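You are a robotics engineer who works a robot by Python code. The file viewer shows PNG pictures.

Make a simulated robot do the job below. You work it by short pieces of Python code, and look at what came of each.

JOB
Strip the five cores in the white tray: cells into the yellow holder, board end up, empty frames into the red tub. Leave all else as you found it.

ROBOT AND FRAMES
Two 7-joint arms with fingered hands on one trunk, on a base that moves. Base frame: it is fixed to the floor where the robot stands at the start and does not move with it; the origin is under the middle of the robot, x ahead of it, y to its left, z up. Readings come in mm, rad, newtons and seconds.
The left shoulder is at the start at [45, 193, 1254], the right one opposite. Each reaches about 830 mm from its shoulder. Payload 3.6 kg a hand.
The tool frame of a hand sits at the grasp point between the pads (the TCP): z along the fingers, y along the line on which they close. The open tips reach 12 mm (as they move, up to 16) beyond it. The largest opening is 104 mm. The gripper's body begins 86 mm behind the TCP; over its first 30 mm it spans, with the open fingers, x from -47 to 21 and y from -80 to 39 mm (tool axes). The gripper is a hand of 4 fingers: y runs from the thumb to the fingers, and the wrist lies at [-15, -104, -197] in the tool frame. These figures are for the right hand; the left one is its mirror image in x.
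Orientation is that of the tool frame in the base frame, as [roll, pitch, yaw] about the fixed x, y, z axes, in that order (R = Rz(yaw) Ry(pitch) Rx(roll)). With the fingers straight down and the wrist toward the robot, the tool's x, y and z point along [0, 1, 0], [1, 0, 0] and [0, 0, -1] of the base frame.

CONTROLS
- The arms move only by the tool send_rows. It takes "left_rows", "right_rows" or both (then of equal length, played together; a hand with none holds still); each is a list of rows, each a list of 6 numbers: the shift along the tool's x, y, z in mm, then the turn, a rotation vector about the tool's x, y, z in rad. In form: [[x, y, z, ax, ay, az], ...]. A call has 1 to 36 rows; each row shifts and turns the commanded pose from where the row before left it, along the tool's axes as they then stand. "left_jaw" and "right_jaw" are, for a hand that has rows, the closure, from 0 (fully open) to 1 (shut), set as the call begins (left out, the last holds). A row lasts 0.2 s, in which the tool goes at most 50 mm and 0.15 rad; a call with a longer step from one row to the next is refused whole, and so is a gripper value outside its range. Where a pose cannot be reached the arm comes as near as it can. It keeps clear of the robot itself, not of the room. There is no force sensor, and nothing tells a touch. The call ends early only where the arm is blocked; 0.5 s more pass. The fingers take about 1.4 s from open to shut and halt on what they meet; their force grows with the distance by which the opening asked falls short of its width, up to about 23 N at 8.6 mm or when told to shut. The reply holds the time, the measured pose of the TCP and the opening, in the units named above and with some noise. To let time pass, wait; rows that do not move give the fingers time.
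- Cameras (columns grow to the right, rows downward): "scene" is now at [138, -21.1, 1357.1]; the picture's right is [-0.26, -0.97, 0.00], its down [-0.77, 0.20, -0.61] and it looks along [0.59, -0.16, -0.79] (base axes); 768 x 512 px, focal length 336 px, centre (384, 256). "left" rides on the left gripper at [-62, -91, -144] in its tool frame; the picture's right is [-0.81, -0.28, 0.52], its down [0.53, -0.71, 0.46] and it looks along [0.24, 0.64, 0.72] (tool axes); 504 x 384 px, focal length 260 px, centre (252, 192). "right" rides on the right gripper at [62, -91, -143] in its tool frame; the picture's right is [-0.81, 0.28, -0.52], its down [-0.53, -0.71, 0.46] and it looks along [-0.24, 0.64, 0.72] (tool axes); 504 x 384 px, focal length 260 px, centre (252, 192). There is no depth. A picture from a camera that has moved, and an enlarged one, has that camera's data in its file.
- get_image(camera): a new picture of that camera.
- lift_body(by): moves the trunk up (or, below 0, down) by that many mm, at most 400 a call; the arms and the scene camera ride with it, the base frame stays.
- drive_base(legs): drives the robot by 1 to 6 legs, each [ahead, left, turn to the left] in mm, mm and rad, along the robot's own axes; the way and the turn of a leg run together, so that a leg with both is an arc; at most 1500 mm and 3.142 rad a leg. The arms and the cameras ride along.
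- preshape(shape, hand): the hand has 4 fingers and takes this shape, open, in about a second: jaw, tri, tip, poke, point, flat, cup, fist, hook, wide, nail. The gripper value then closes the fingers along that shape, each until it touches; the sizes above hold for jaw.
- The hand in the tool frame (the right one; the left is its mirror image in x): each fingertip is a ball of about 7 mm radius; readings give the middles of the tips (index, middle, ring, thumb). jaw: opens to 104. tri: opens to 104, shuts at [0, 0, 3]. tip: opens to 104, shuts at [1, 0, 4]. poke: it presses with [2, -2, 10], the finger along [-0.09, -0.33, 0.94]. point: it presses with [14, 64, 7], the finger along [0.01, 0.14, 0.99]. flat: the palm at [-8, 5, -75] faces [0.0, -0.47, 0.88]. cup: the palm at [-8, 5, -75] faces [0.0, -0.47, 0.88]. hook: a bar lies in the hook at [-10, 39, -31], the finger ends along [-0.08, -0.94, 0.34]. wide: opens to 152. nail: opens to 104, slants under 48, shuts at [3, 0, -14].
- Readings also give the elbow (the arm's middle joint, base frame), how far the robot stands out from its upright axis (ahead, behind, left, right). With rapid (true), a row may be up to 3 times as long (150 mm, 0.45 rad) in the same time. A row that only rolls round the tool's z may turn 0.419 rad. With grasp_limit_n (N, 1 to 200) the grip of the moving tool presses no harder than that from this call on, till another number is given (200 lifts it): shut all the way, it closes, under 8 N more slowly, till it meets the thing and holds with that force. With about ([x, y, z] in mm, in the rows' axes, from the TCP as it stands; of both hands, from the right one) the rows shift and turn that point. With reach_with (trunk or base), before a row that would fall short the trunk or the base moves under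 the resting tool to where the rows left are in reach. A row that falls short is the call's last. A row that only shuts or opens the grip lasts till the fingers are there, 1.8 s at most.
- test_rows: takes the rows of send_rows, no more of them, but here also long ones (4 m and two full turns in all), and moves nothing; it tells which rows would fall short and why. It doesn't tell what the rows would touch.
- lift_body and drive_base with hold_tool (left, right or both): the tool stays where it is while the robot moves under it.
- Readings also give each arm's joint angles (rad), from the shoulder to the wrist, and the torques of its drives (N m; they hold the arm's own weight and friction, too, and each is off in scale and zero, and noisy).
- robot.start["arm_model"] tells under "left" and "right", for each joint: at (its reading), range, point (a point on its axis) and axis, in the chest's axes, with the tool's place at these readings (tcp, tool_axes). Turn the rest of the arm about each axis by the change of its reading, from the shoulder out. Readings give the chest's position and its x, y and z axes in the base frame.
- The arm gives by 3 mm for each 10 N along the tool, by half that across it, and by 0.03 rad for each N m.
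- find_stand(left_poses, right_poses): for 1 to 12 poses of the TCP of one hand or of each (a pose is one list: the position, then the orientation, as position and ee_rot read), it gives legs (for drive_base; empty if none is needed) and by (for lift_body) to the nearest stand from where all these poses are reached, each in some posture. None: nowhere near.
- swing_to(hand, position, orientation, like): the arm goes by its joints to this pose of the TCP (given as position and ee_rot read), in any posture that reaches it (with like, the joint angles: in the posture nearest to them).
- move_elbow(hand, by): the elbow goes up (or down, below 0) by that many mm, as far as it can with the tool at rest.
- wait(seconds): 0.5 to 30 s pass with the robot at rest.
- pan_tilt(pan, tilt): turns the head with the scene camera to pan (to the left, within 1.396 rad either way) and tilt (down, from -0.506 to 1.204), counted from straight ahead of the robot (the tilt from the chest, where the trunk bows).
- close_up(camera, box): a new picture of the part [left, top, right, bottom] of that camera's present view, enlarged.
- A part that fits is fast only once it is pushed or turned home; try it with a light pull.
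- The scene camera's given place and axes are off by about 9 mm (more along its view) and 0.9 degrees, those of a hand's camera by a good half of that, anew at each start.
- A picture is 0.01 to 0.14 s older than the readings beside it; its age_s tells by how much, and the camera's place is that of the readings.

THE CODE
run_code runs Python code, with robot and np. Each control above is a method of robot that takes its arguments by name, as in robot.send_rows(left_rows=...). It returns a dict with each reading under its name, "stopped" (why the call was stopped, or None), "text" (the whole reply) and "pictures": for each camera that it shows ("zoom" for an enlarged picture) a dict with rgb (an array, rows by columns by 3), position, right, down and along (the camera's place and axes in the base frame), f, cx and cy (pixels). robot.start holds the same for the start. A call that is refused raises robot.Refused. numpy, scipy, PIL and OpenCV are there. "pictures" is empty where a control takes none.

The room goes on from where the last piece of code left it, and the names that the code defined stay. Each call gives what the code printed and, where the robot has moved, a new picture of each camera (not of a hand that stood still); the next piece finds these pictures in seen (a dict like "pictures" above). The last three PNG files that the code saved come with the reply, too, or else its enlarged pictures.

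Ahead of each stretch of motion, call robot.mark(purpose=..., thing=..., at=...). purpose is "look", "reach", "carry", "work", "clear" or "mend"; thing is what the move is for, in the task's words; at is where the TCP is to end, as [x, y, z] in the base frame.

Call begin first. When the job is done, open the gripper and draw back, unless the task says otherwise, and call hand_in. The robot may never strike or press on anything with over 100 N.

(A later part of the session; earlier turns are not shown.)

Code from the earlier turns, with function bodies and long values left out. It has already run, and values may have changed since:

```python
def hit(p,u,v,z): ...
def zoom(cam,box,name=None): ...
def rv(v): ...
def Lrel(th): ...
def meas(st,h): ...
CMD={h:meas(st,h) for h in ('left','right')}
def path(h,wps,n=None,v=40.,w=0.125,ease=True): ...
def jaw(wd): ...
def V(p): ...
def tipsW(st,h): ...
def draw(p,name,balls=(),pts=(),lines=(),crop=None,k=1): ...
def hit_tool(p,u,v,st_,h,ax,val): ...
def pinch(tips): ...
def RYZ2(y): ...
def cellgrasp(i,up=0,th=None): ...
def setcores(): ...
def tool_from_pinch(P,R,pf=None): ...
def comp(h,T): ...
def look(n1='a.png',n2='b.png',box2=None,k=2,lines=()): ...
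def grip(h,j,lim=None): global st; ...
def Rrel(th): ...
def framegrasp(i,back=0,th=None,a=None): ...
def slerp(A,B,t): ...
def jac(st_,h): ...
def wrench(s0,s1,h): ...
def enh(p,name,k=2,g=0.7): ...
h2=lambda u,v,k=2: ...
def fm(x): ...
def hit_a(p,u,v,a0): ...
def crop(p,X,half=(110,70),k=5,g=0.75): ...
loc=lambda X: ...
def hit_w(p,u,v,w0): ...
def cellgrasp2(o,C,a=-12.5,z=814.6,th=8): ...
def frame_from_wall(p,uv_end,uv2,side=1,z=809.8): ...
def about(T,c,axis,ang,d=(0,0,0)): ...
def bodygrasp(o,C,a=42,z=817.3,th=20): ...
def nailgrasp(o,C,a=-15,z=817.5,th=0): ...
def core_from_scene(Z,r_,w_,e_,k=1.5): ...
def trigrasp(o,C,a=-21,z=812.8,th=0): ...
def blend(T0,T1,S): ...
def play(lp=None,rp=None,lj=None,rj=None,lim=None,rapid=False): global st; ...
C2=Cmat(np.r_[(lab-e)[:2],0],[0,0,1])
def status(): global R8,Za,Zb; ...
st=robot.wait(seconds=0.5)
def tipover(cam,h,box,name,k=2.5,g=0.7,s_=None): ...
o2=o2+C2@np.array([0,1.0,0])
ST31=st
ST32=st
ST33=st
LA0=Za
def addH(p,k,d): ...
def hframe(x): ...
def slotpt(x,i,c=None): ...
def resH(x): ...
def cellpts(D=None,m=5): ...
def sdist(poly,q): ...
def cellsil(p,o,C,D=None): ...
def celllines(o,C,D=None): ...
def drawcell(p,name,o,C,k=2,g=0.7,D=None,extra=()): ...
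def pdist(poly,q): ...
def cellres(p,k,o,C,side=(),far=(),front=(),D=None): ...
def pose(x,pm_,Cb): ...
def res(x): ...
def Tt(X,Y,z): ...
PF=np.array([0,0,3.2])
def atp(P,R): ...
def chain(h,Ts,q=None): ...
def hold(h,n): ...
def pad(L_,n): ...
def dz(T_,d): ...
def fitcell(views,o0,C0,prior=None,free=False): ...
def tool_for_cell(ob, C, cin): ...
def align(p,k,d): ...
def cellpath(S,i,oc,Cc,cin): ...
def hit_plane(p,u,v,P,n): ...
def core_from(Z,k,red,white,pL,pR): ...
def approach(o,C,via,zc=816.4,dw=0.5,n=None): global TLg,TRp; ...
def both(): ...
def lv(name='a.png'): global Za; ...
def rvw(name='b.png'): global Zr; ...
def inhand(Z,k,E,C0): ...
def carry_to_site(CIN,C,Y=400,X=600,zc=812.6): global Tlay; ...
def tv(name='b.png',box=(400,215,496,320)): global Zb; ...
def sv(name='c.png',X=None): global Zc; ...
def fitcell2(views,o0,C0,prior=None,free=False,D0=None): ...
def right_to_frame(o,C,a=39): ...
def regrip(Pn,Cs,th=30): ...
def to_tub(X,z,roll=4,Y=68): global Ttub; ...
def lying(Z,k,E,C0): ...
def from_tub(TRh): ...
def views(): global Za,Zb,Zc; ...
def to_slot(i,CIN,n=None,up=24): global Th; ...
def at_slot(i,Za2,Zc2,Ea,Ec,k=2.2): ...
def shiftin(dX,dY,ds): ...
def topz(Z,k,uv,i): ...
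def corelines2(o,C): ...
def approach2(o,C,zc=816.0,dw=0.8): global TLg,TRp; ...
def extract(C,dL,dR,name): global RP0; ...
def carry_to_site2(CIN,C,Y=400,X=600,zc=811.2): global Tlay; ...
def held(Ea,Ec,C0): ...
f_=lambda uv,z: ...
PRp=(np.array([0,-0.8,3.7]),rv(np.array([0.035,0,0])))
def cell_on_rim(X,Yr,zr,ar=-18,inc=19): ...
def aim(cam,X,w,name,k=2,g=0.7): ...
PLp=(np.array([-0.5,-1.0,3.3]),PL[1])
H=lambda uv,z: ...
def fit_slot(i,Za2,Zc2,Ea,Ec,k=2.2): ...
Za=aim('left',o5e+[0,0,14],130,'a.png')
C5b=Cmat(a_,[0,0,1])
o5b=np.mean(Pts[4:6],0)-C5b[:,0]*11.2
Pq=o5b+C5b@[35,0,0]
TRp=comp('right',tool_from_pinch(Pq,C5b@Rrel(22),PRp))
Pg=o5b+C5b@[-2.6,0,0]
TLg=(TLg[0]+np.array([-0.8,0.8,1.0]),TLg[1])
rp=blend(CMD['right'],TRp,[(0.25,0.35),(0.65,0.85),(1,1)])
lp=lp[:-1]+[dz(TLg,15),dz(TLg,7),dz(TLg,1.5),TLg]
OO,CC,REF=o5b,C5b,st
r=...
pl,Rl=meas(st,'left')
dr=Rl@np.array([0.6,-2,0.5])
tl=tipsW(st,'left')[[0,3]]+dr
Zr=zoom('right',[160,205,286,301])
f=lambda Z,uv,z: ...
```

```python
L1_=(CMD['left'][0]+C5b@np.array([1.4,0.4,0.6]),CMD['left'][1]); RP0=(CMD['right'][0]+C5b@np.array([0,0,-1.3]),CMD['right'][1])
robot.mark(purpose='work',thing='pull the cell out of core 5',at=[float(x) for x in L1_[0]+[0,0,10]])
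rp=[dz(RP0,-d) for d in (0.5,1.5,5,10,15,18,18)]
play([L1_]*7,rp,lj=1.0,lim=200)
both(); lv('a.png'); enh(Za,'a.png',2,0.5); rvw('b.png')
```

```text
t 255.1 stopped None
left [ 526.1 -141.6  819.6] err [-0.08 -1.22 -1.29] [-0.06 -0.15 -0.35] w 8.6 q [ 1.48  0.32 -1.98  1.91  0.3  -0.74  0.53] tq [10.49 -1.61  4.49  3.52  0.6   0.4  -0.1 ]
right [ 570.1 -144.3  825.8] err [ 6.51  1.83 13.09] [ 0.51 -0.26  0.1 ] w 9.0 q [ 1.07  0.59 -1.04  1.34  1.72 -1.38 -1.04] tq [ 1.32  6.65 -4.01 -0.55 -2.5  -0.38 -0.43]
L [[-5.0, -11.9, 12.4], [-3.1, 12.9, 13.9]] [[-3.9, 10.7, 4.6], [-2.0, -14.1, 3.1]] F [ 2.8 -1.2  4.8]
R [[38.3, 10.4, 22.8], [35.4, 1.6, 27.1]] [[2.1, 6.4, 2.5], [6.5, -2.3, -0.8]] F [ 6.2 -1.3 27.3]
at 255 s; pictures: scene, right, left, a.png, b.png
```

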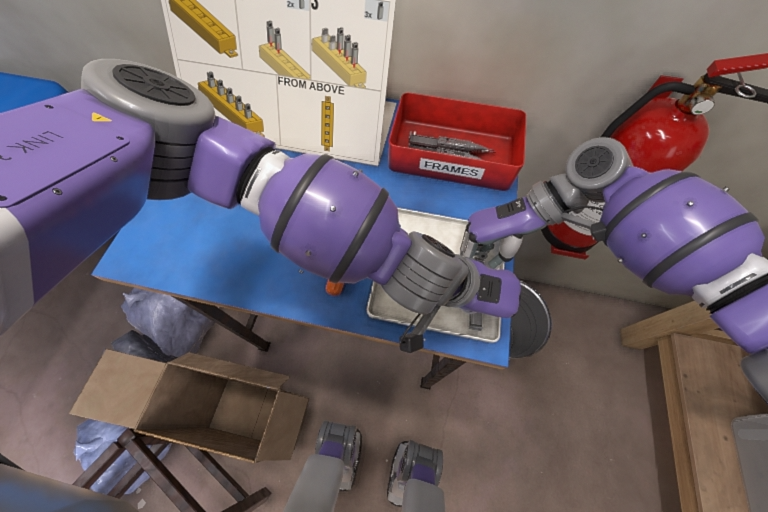

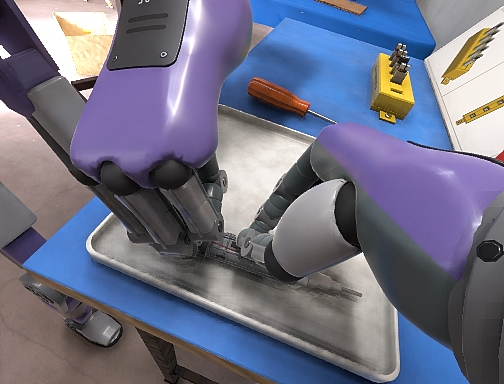

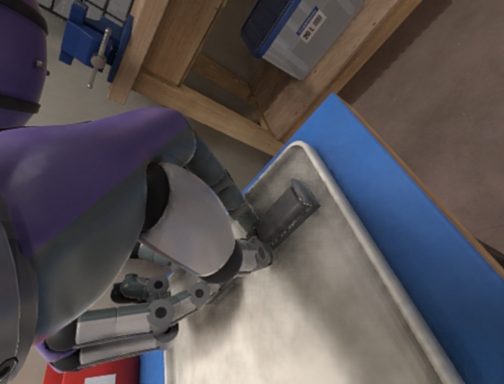

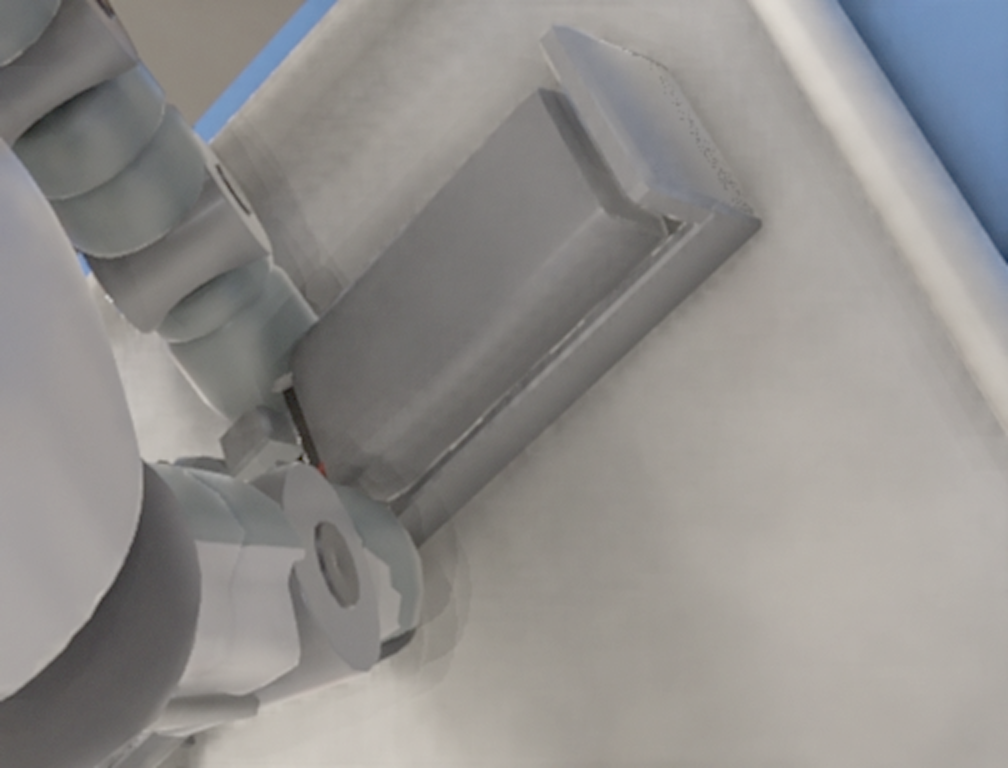

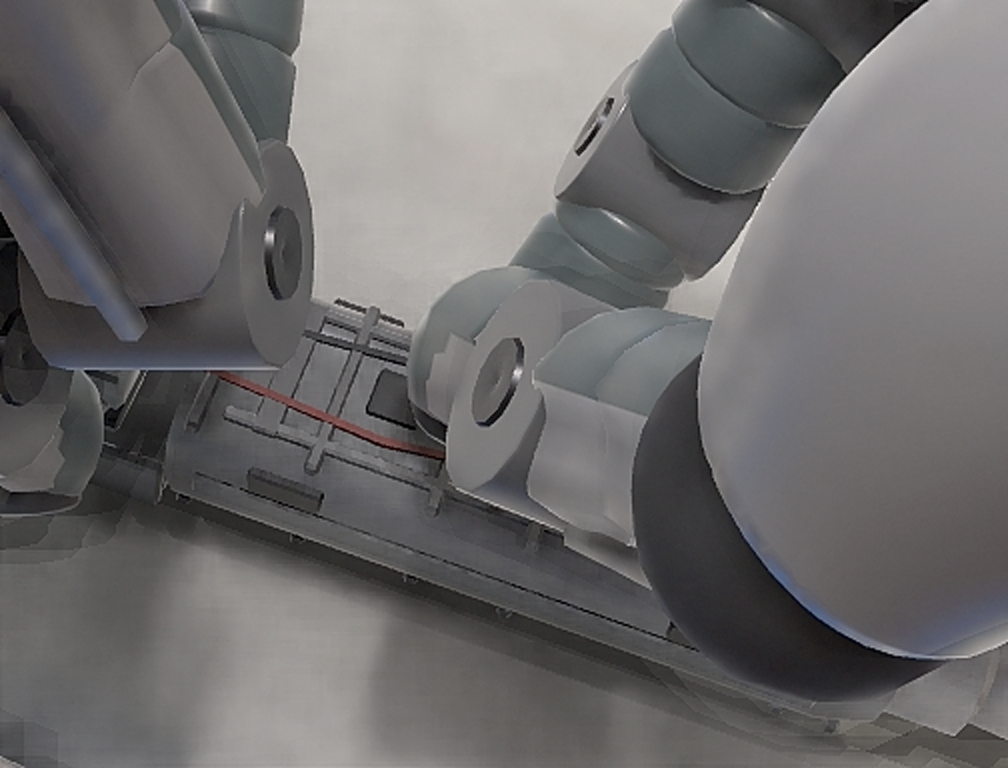

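```python
R0_=CMD['right']
play(hold('left',2)+[dz(CMD['left'],9.5)],[dz(R0_,-2.5),dz(R0_,-3.5),dz(R0_,-3.5)])
both(); lv('a.png'); enh(Za,'a.png',2,0.5); rvw('b.png')
```

```text
t 256.2 stopped None
left [ 526.1 -142.2  828.6] err [-0.08 -1.82 -1.79] [-0.02 -0.21 -0.39] w 7.2 q [ 1.49  0.33 -1.97  1.93  0.32 -0.75  0.53] tq [12.09 -0.51  5.6   3.52  0.28  0.26 -0.12]
right [ 570.5 -144.5  826.6] err [ 6.91  1.63 17.39] [ 0.68 -0.23  0.15] w 8.2 q [ 1.07  0.59 -1.04  1.33  1.72 -1.38 -1.05] tq [ 0.07  6.13 -5.79 -1.28 -3.26  0.75 -0.59]
L [[-5.8, -7.7, 22.8], [-3.2, 6.1, 24.8]] [[-4.3, 6.0, 2.8], [-1.4, -7.8, 1.4]] F [ 1.6 -2.7  1. ]
R [[38.5, 8.6, 23.6], [33.8, 1.2, 28.0]] [[2.3, 4.7, 2.5], [8.4, -2.5, -0.2]] F [ 3.2 -4.1 35.2]
at 256 s; pictures: scene, left, a.png, b.png
```

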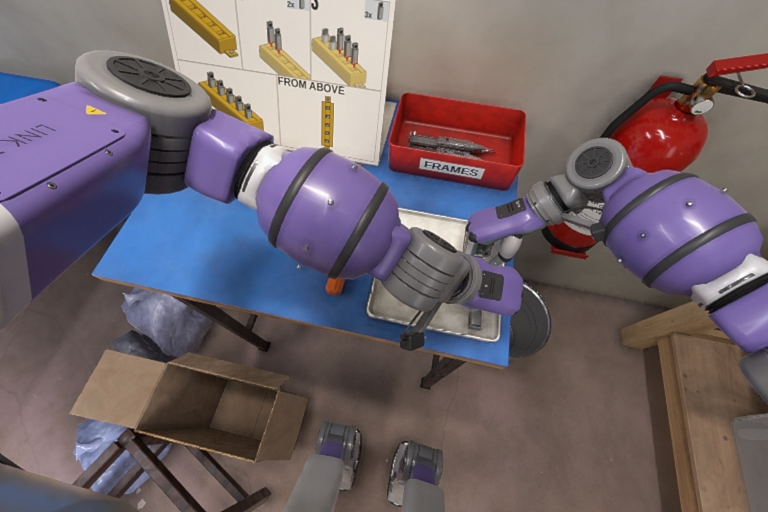

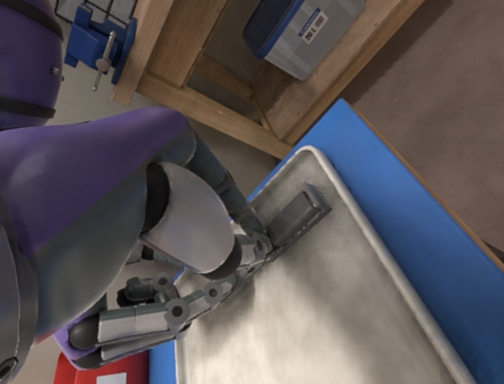

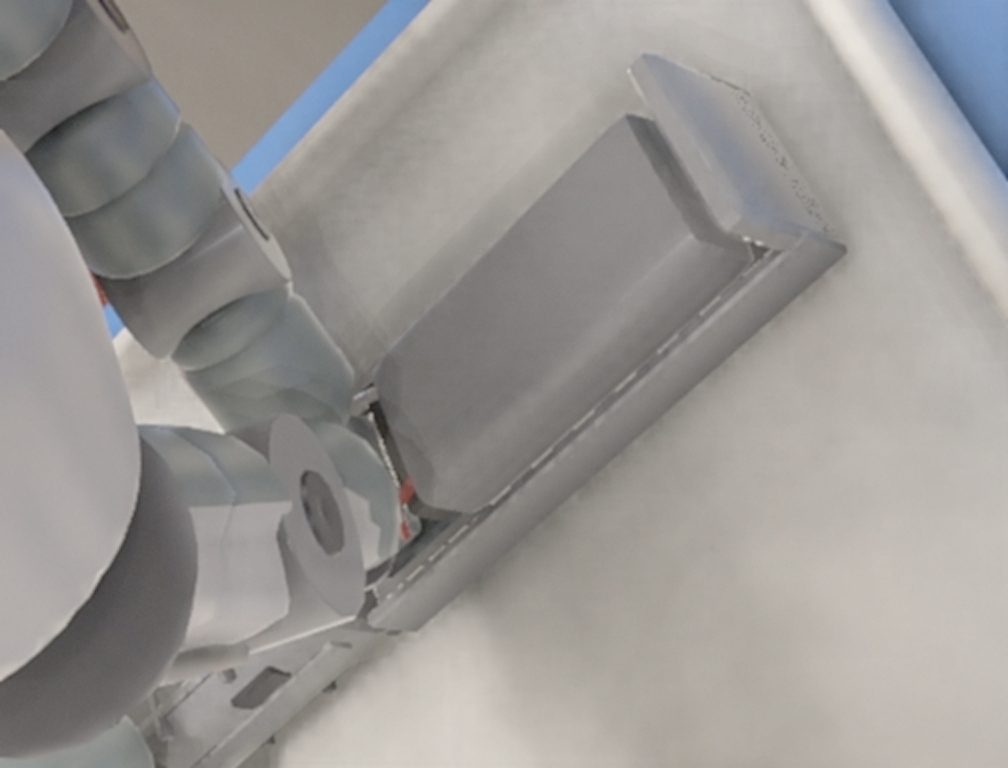

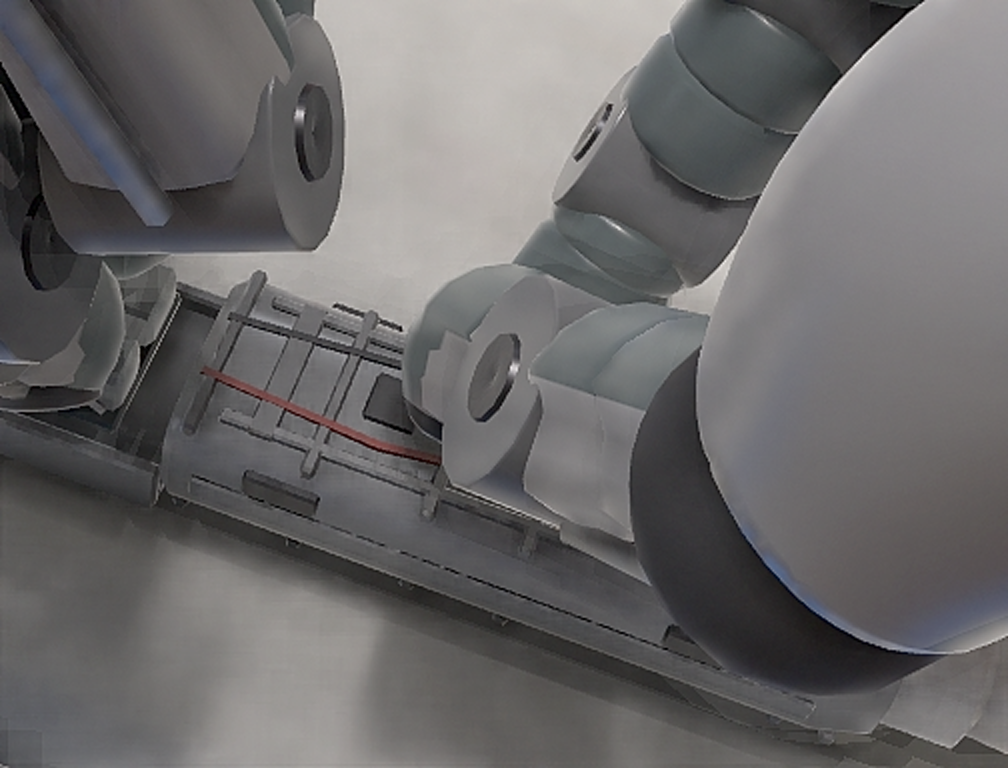

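```python
L0_=CMD['left']; P0=L0_[0]+L0_[1]@PF
Rn=rv(C5b[:,0]*-0.035)@L0_[1]
print('thumb-index dz change',((Rn-L0_[1])@np.array([0,-25,0]))[2].round(2))
Ln=atp(P0+C5b@np.array([0.8,0,-11.0]),Rn)
robot.mark(purpose='mend',thing='grip the cell of core 5 anew',at=[float(x) for x in Ln[0]])
play([L0_,L0_,dz(Ln,7),dz(Ln,2),Ln,Ln],None,lj=jaw(22))
both(); lv('a.png'); enh(Za,'a.png',2,0.5)
Zr=zoom('right',[160,205,286,301]); Zr['cam']='right'; enh(Zr,'b.png',2,0.55)
f=lambda Z,uv,z:((hit(V(Z),*h2(*uv,2),z)-OO)@CC).round(1)
```

```text
thumb-index dz change -0.87
t 258.7 stopped None
left [ 527.1 -140.1  816.6] err [ 0.11  0.31 -2.79] [ 0.22  0.1  -0.42] w 23.9 q [ 1.46  0.35 -1.98  1.9   0.26 -0.7   0.54] tq [13.51 -1.73  6.76  2.49 -0.23  0.32 -0.16]
L [[-2.0, -17.5, 12.4], [-0.5, 19.7, 10.8]] [[-0.8, 17.9, 3.3], [-0.1, -19.4, 3.1]] F [-0.6  1.7  2.5]
R [[38.5, 8.7, 23.6], [33.8, 1.3, 28.0]] [[2.3, 4.7, 2.5], [8.4, -2.5, -0.2]] F [ 3.4 -4.  34.4]
at 259 s; pictures: scene, left, a.png, b.png
```

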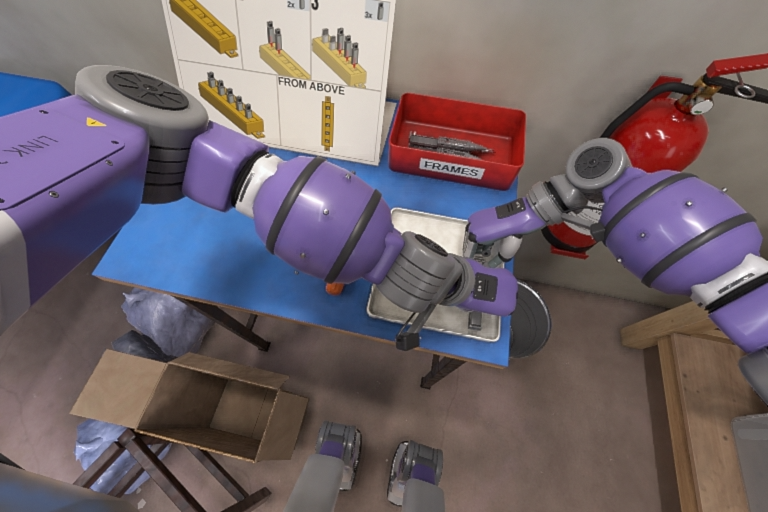

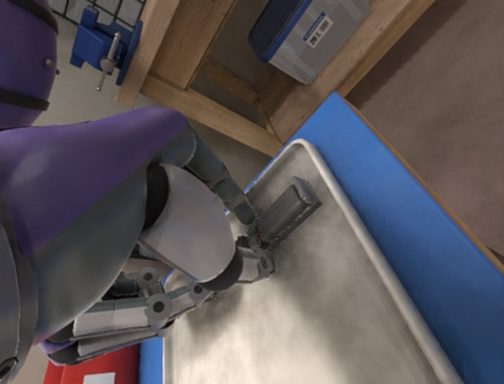

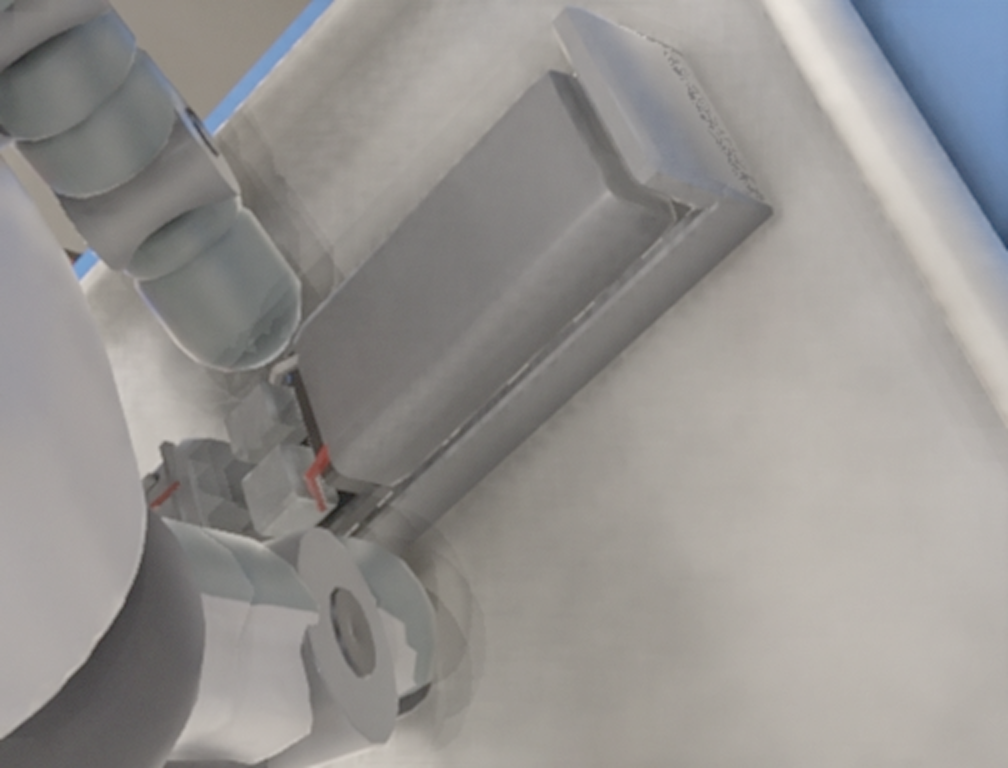

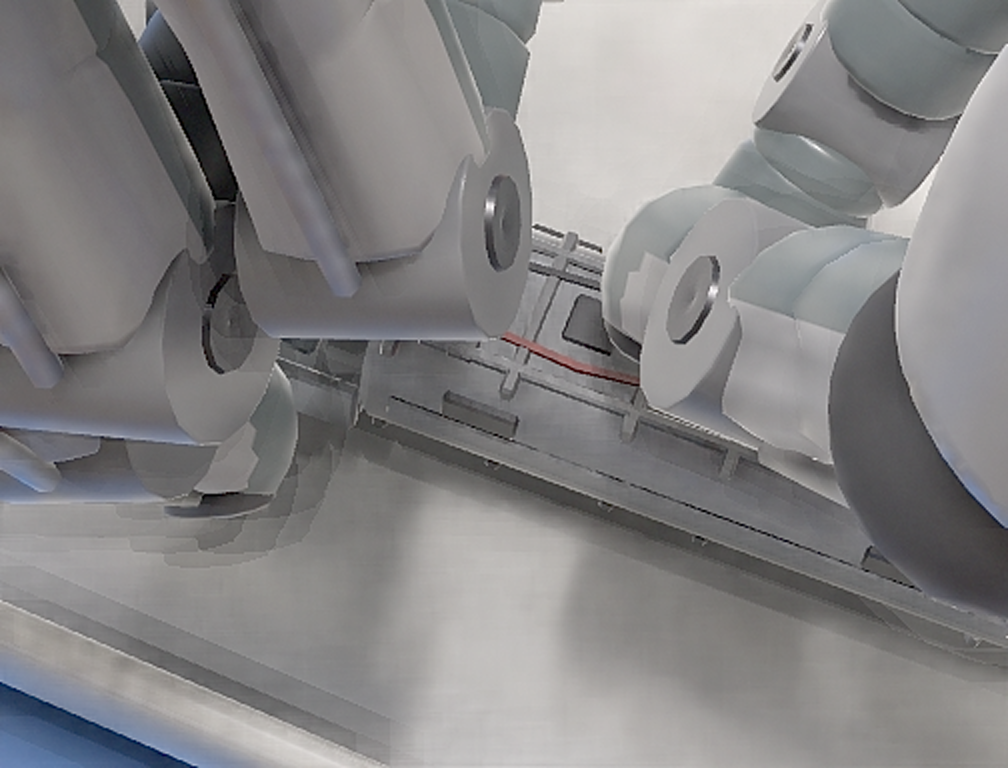

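```python
L1_=(CMD['left'][0]+C5b@np.array([0,-0.5,-0.8]),CMD['left'][1])
robot.mark(purpose='work',thing='pull the cell out of core 5',at=[float(x) for x in L1_[0]+[0,0,15]])
play([L1_]*5,None,lj=1.0,lim=200)
both(); lv('a.png'); enh(Za,'a.png',2,0.5)
Zr=zoom('right',[160,205,286,301]); Zr['cam']='right'; enh(Zr,'b.png',2,0.55)
```

```text
t 260.5 stopped None
left [ 527.2 -141.3  817.6] err [ 0.3  -0.39 -0.99] [ 0.29 -0.14 -0.38] w 14.7 q [ 1.46  0.34 -1.97  1.9   0.26 -0.7   0.54] tq [11.73 -1.91  6.28  2.52 -0.22  0.41 -0.07]
L [[-1.7, -12.7, 13.4], [0.5, 13.9, 12.4]] [[-0.8, 12.0, 2.9], [0.8, -14.7, 3.1]] F [-0.1  3.4  5.4]
R [[38.5, 8.7, 23.6], [33.8, 1.3, 28.0]] [[2.3, 4.7, 2.5], [8.4, -2.5, -0.2]] F [ 3.4 -4.2 34.2]
at 261 s; pictures: scene, left, a.png, b.png
```

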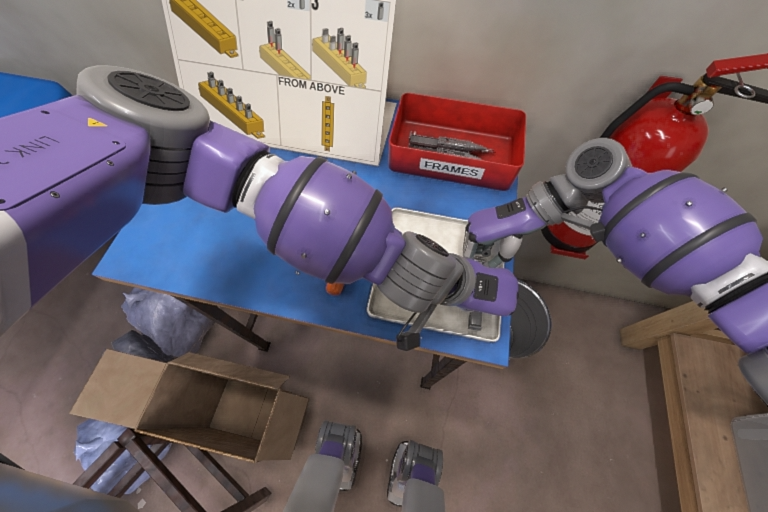

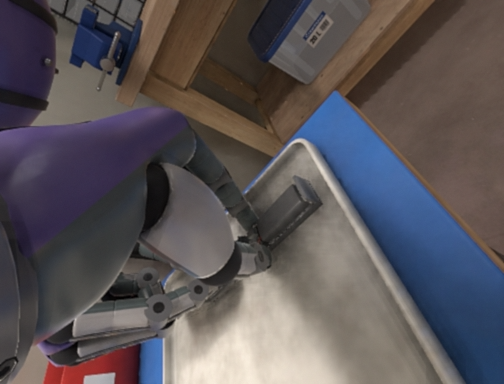

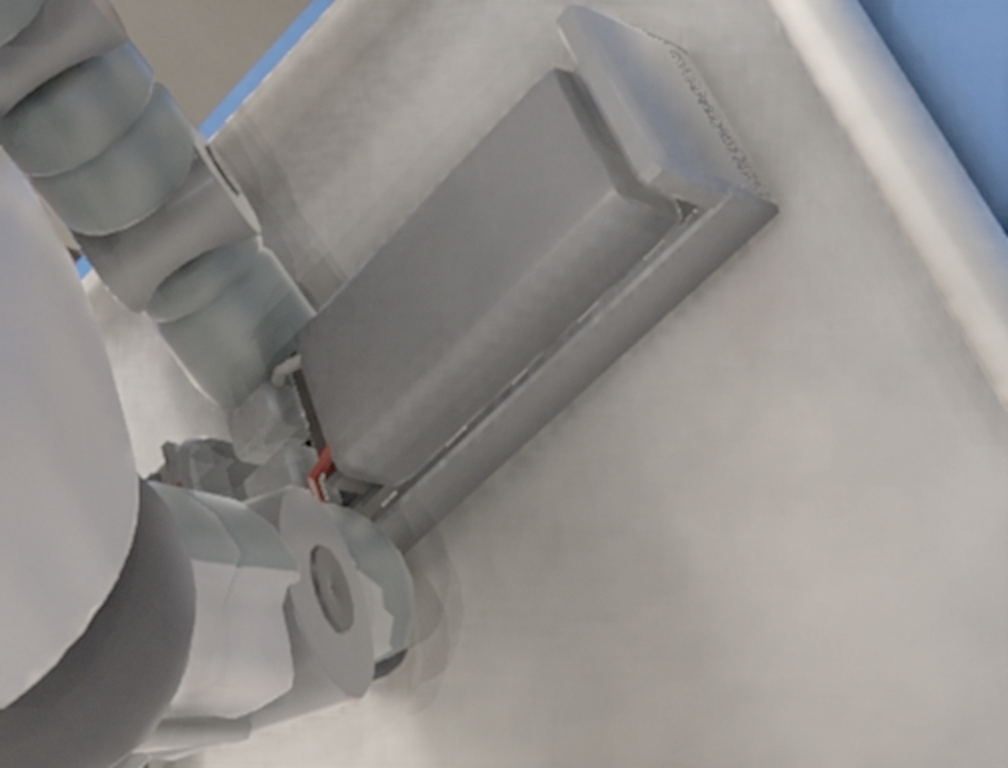

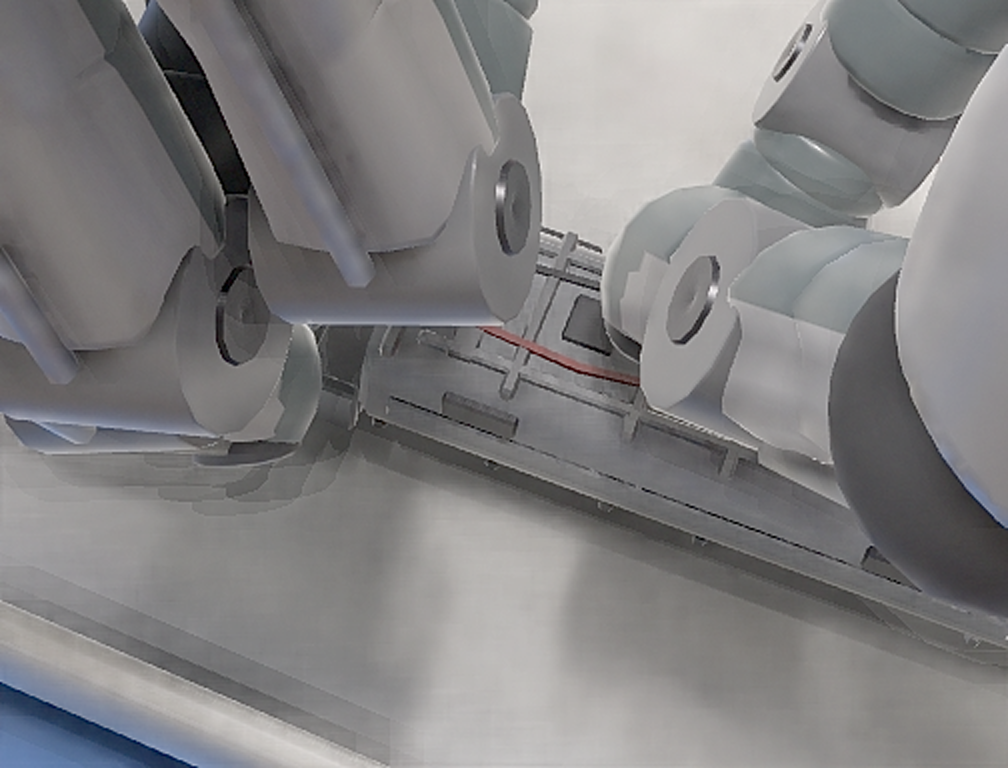

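```python
play([dz(CMD['left'],14)],None)
both(); lv('a.png'); enh(Za,'a.png',2,0.5)
Zr=zoom('right',[160,190,286,286]); Zr['cam']='right'; enh(Zr,'b.png',2,0.55)
```

```text
t 261.2 stopped None
left [ 526.1 -141.   831. ] err [-0.8  -0.09 -1.59] [ 0.25 -0.02 -0.35] w 12.7 q [ 1.48  0.35 -1.97  1.94  0.29 -0.72  0.54] tq [13.71 -1.97  7.5   2.6  -0.25  0.33 -0.18]
L [[-3.7, -7.2, 26.5], [-2.3, 8.0, 27.2]] [[-1.8, 6.6, 2.6], [-0.3, -8.6, 1.5]] F [-0.7  1.4  1. ]
R [[38.5, 8.7, 23.6], [33.8, 1.3, 28.0]] [[2.3, 4.7, 2.5], [8.4, -2.5, -0.2]] F [ 3.5 -3.6 33.8]
at 262 s; pictures: scene, left, a.png, b.png
```

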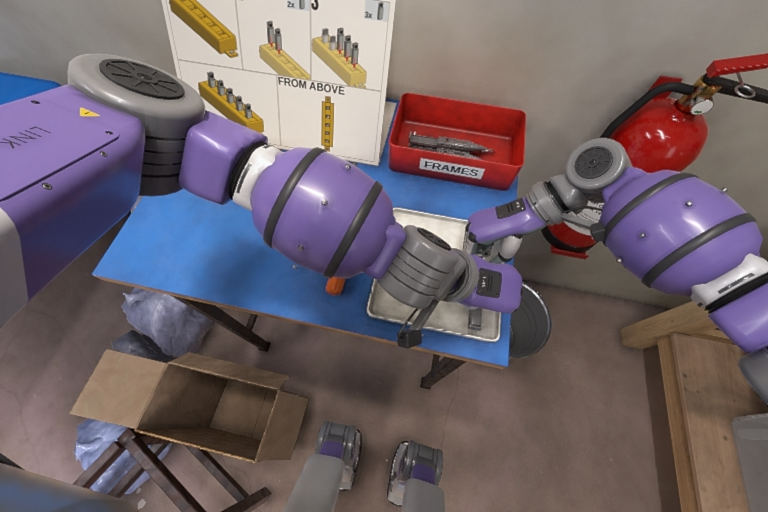

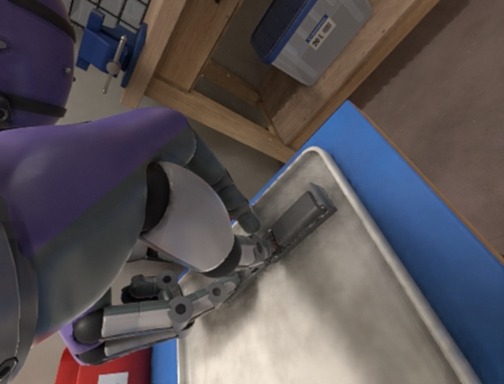

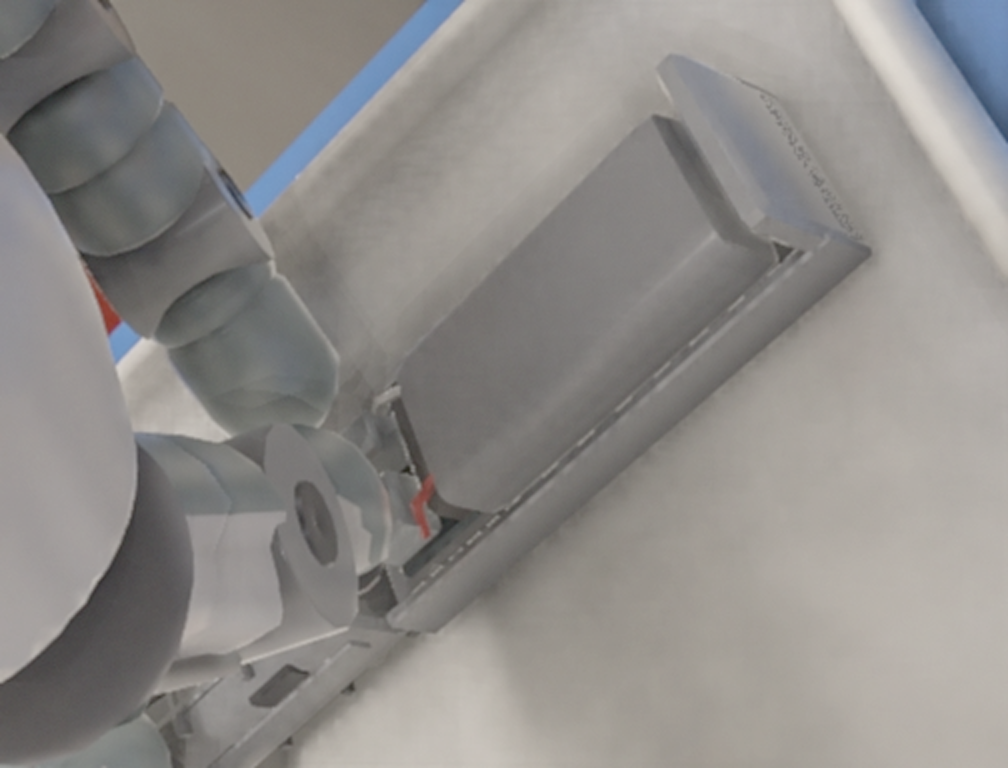

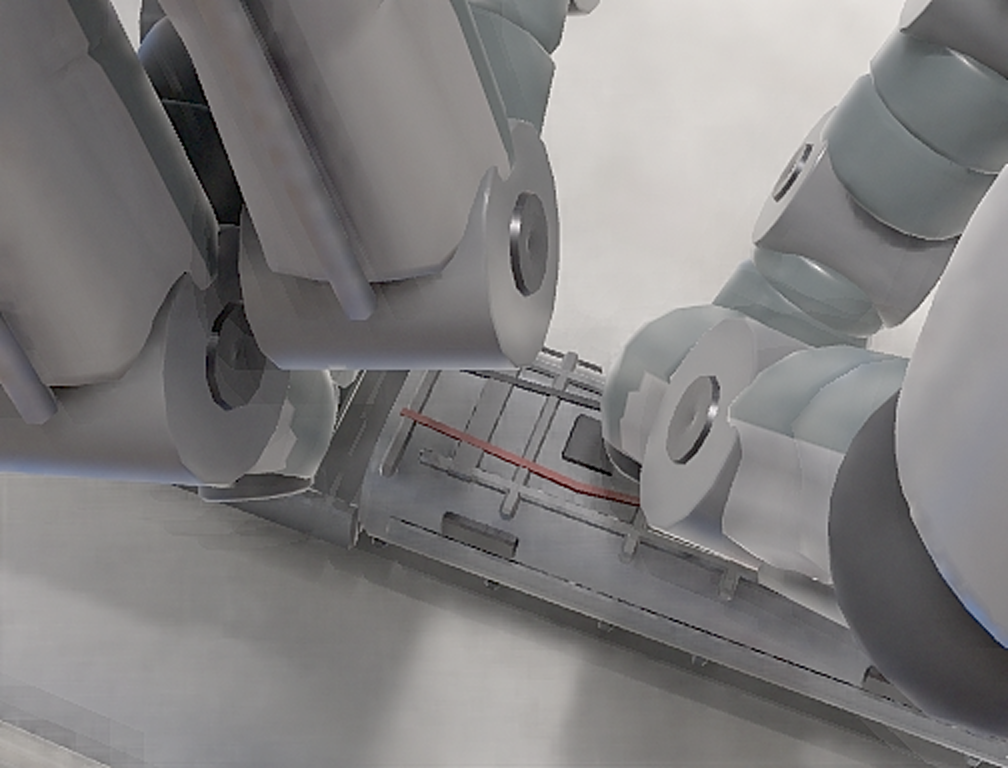

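```python
import linecache
for i in range(8,36):
    s_=globals().get('ST%d'%i)
    if s_ is None: continue
    try:
        t=tipsW(s_,'left')[[0,3]]; tl=(t-o2)@C2
        print(i,s_['clock'],s_['left_shape'],'w',s_['left_gripper_width'],'z',t[:,2].round(1),'a,w',tl[:,:2].round(1).tolist(),'loc',np.array(s_['left_fingertips'])[[0,3]].tolist(),'F',wrench(ST31,s_,'left')[0].round(1))
    except Exception as e: print(i,e)
enh(LA0,'a.png',2,0.5)
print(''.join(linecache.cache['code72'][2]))
```

```text
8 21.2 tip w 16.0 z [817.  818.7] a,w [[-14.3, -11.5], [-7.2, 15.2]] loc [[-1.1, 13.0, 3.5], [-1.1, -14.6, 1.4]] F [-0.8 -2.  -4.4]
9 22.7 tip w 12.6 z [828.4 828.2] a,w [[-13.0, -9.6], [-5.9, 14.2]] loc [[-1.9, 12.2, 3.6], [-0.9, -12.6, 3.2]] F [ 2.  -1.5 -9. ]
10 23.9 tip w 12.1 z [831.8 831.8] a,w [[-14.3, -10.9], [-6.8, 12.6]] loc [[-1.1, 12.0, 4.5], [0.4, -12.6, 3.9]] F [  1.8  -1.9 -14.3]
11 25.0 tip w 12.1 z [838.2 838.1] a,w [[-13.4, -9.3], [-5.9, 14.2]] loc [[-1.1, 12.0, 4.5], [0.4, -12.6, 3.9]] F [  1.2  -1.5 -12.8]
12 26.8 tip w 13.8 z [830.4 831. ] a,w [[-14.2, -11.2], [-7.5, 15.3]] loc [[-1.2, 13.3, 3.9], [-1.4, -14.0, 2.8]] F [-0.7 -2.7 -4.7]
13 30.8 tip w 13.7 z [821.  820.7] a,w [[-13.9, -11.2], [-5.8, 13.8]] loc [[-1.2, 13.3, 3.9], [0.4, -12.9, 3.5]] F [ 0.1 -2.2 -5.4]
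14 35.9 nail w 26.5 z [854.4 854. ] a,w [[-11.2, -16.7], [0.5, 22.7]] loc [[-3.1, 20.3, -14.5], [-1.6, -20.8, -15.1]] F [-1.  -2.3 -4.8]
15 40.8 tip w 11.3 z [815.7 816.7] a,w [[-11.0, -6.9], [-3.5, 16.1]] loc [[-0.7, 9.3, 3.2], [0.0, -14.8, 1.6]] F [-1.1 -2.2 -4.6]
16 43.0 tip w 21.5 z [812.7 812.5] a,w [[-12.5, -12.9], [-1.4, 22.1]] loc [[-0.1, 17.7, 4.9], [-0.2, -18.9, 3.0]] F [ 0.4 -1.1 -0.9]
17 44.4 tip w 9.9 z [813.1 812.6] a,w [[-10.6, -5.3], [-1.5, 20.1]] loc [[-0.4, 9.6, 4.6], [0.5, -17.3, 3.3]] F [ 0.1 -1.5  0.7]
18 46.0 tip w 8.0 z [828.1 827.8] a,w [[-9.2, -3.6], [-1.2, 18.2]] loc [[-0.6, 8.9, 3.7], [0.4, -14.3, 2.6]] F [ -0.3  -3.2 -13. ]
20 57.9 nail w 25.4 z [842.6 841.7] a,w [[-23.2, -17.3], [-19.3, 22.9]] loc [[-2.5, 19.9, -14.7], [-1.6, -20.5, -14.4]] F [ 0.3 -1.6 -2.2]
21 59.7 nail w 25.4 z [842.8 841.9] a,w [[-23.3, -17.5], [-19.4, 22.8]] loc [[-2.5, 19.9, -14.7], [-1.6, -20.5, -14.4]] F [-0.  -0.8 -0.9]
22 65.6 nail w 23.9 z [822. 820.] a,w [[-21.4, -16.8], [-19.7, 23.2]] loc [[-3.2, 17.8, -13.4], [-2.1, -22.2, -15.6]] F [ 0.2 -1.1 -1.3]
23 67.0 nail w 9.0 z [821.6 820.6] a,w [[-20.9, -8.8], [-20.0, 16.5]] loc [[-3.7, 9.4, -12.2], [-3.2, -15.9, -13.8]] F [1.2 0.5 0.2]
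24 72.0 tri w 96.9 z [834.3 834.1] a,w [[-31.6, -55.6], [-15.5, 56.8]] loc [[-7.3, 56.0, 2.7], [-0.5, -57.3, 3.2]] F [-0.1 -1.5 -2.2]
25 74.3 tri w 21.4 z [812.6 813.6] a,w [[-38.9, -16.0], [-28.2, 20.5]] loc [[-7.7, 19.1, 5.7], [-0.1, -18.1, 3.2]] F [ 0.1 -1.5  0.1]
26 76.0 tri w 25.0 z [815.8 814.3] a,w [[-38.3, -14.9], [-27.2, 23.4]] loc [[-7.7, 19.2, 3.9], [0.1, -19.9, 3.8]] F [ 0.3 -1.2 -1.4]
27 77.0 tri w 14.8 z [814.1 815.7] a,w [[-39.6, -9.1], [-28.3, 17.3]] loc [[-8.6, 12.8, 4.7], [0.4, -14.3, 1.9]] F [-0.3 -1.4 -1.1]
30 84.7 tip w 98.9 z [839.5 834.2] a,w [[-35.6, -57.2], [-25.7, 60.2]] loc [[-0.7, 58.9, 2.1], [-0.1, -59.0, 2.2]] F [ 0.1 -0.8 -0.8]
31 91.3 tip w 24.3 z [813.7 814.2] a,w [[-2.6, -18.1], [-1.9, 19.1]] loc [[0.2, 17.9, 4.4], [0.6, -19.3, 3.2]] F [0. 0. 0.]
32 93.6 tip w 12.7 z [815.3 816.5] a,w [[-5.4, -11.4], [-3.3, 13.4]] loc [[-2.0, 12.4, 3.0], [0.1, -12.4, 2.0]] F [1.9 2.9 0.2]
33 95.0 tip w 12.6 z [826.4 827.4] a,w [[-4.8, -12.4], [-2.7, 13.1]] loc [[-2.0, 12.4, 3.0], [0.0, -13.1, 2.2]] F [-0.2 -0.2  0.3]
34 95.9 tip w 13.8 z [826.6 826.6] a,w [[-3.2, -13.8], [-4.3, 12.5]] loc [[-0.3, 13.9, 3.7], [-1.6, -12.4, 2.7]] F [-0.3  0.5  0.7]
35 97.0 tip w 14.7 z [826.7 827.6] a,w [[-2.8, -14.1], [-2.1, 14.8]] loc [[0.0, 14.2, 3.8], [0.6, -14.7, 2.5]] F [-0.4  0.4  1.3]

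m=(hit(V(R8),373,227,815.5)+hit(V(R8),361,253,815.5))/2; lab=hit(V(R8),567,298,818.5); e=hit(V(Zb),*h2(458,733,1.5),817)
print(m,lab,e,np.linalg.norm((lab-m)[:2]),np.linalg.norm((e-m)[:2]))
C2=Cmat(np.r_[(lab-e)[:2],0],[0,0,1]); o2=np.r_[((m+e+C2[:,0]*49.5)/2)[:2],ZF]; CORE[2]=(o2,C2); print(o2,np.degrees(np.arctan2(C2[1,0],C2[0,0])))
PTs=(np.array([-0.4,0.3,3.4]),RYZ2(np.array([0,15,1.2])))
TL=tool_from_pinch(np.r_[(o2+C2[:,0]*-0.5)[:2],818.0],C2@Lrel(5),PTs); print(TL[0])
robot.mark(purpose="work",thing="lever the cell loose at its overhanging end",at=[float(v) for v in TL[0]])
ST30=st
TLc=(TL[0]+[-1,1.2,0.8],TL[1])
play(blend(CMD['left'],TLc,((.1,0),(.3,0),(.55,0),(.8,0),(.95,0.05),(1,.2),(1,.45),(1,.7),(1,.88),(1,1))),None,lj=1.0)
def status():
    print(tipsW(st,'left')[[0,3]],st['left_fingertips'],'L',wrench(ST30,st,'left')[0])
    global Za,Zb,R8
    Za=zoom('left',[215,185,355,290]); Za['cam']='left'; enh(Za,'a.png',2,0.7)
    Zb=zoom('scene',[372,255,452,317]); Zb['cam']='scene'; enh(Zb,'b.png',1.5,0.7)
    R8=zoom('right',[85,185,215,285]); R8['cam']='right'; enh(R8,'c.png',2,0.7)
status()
at 262 s; pictures: a.png
```

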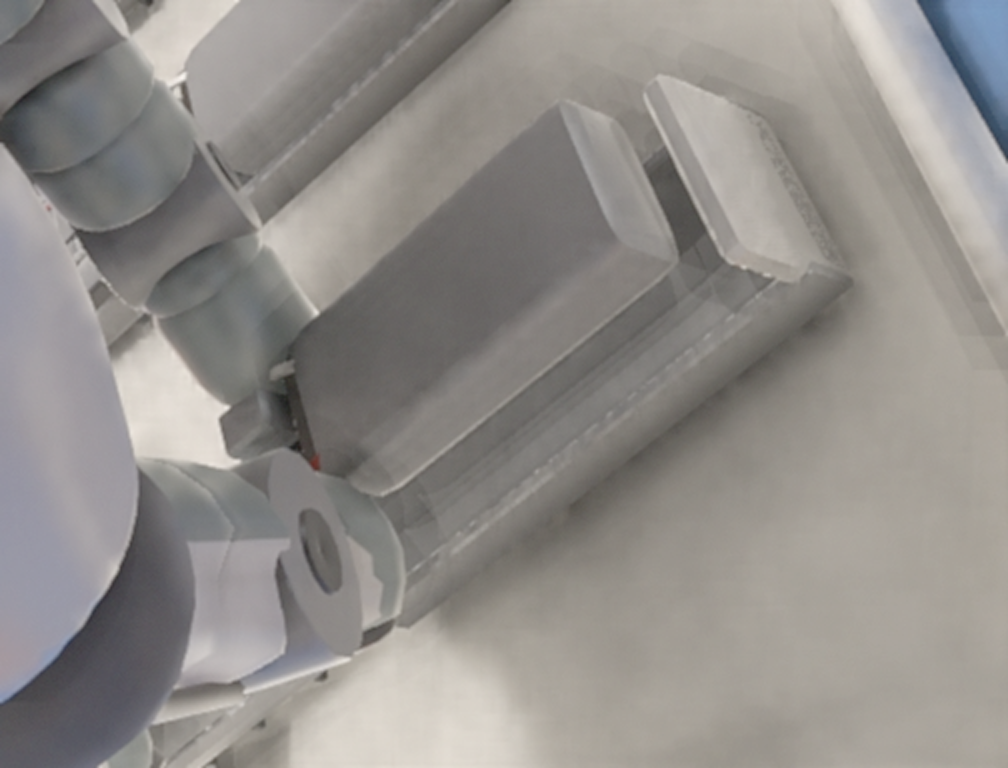

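```python
print(ST31['left_position'],ST32['left_position'],ST33['left_position'],(C2.T@meas(ST32,'left')[1]).round(3).tolist(),(C5b.T@CMD['left'][1]).round(3).tolist())
L0_=CMD['left']; Ln=(L0_[0]+C5b@np.array([-0.3,-0.6,-14+2.2]),L0_[1])
robot.mark(purpose='mend',thing='grip the cell of core 5 anew',at=[float(x) for x in Ln[0]])
play([L0_,L0_,dz(Ln,7),dz(Ln,2.5),dz(Ln,0.5),Ln],None,lj=jaw(21))
both(); lv('a.png'); enh(Za,'a.png',2,0.5)
```

```text
[558.3, -20.2, 817.4] [558.0, -19.0, 818.6] [558.5, -20.0, 829.7] [[0.941, -0.02, 0.337], [-0.012, -1.0, -0.025], [0.337, 0.019, -0.941]] [[0.94, -0.019, 0.342], [0.002, -0.998, -0.06], [0.342, 0.057, -0.938]]
t 263.5 stopped None
left [ 526.4 -142.3  817.8] err [-0.1  -0.86 -2.99] [ 0.25 -0.02 -0.35] w 21.0 q [ 1.45  0.34 -1.97  1.9   0.27 -0.7   0.54] tq [12.79 -2.1   7.11  3.04 -0.27  0.42 -0.22]
L [[-1.2, -18.9, 13.1], [-0.4, 16.1, 11.7]] [[0.1, 17.0, 4.1], [0.2, -18.1, 3.7]] F [-0.2  1.7  1.6]
R [[38.5, 8.7, 23.6], [33.8, 1.3, 28.0]] [[2.3, 4.7, 2.5], [8.4, -2.5, -0.2]] F [ 3.3 -3.8 34.1]
at 264 s; pictures: scene, left, a.png
```

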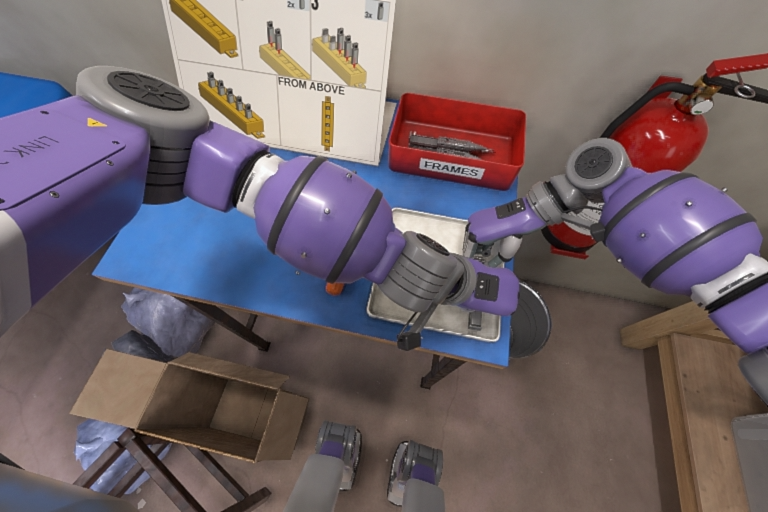

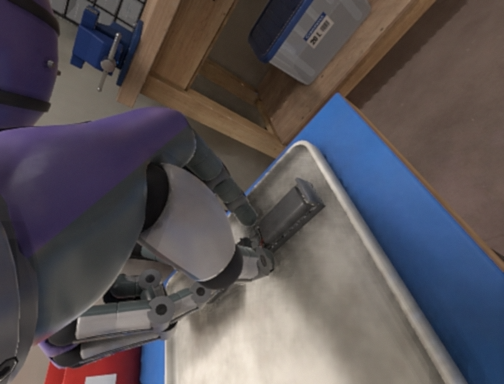

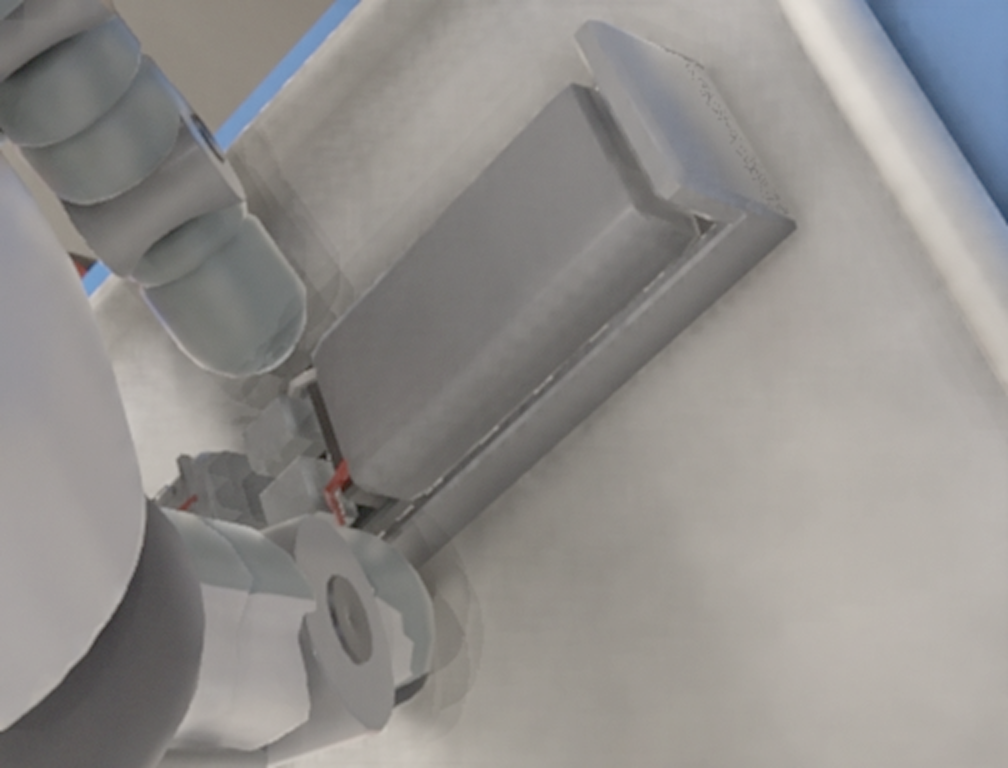

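```python
L0_=CMD['left']; P0=L0_[0]+L0_[1]@PF
L1_=atp(P0+C5b@np.array([-0.9,1.0,0]),rv(C5b[:,0]*0.025)@L0_[1])
robot.mark(purpose='work',thing='pull the cell out of core 5',at=[float(x) for x in L1_[0]+[0,0,10]])
play([L1_]*7,None,lj=1.0,lim=200)
both(); lv('a.png'); enh(Za,'a.png',2,0.5)
Zr=zoom('right',[160,205,286,301]); Zr['cam']='right'; enh(Zr,'b.png',2,0.55)
```

```text
t 265.4 stopped None
left [ 526.9 -141.9  818.2] err [ 1.12 -1.52 -2.59] [ 0.11 -0.29 -0.26] w 10.1 q [ 1.46  0.33 -1.98  1.91  0.29 -0.73  0.53] tq [12.36 -1.48  6.89  3.53 -0.17  0.44 -0.13]
L [[-1.3, -12.3, 12.2], [-0.2, 12.5, 13.2]] [[-0.8, 10.9, 4.5], [0.3, -13.9, 3.1]] F [0.8 0.1 0.5]
R [[38.5, 8.7, 23.6], [33.8, 1.3, 28.0]] [[2.3, 4.7, 2.5], [8.4, -2.5, -0.2]] F [ 3.  -3.8 34.2]
at 265 s; pictures: scene, left, a.png, b.png
```

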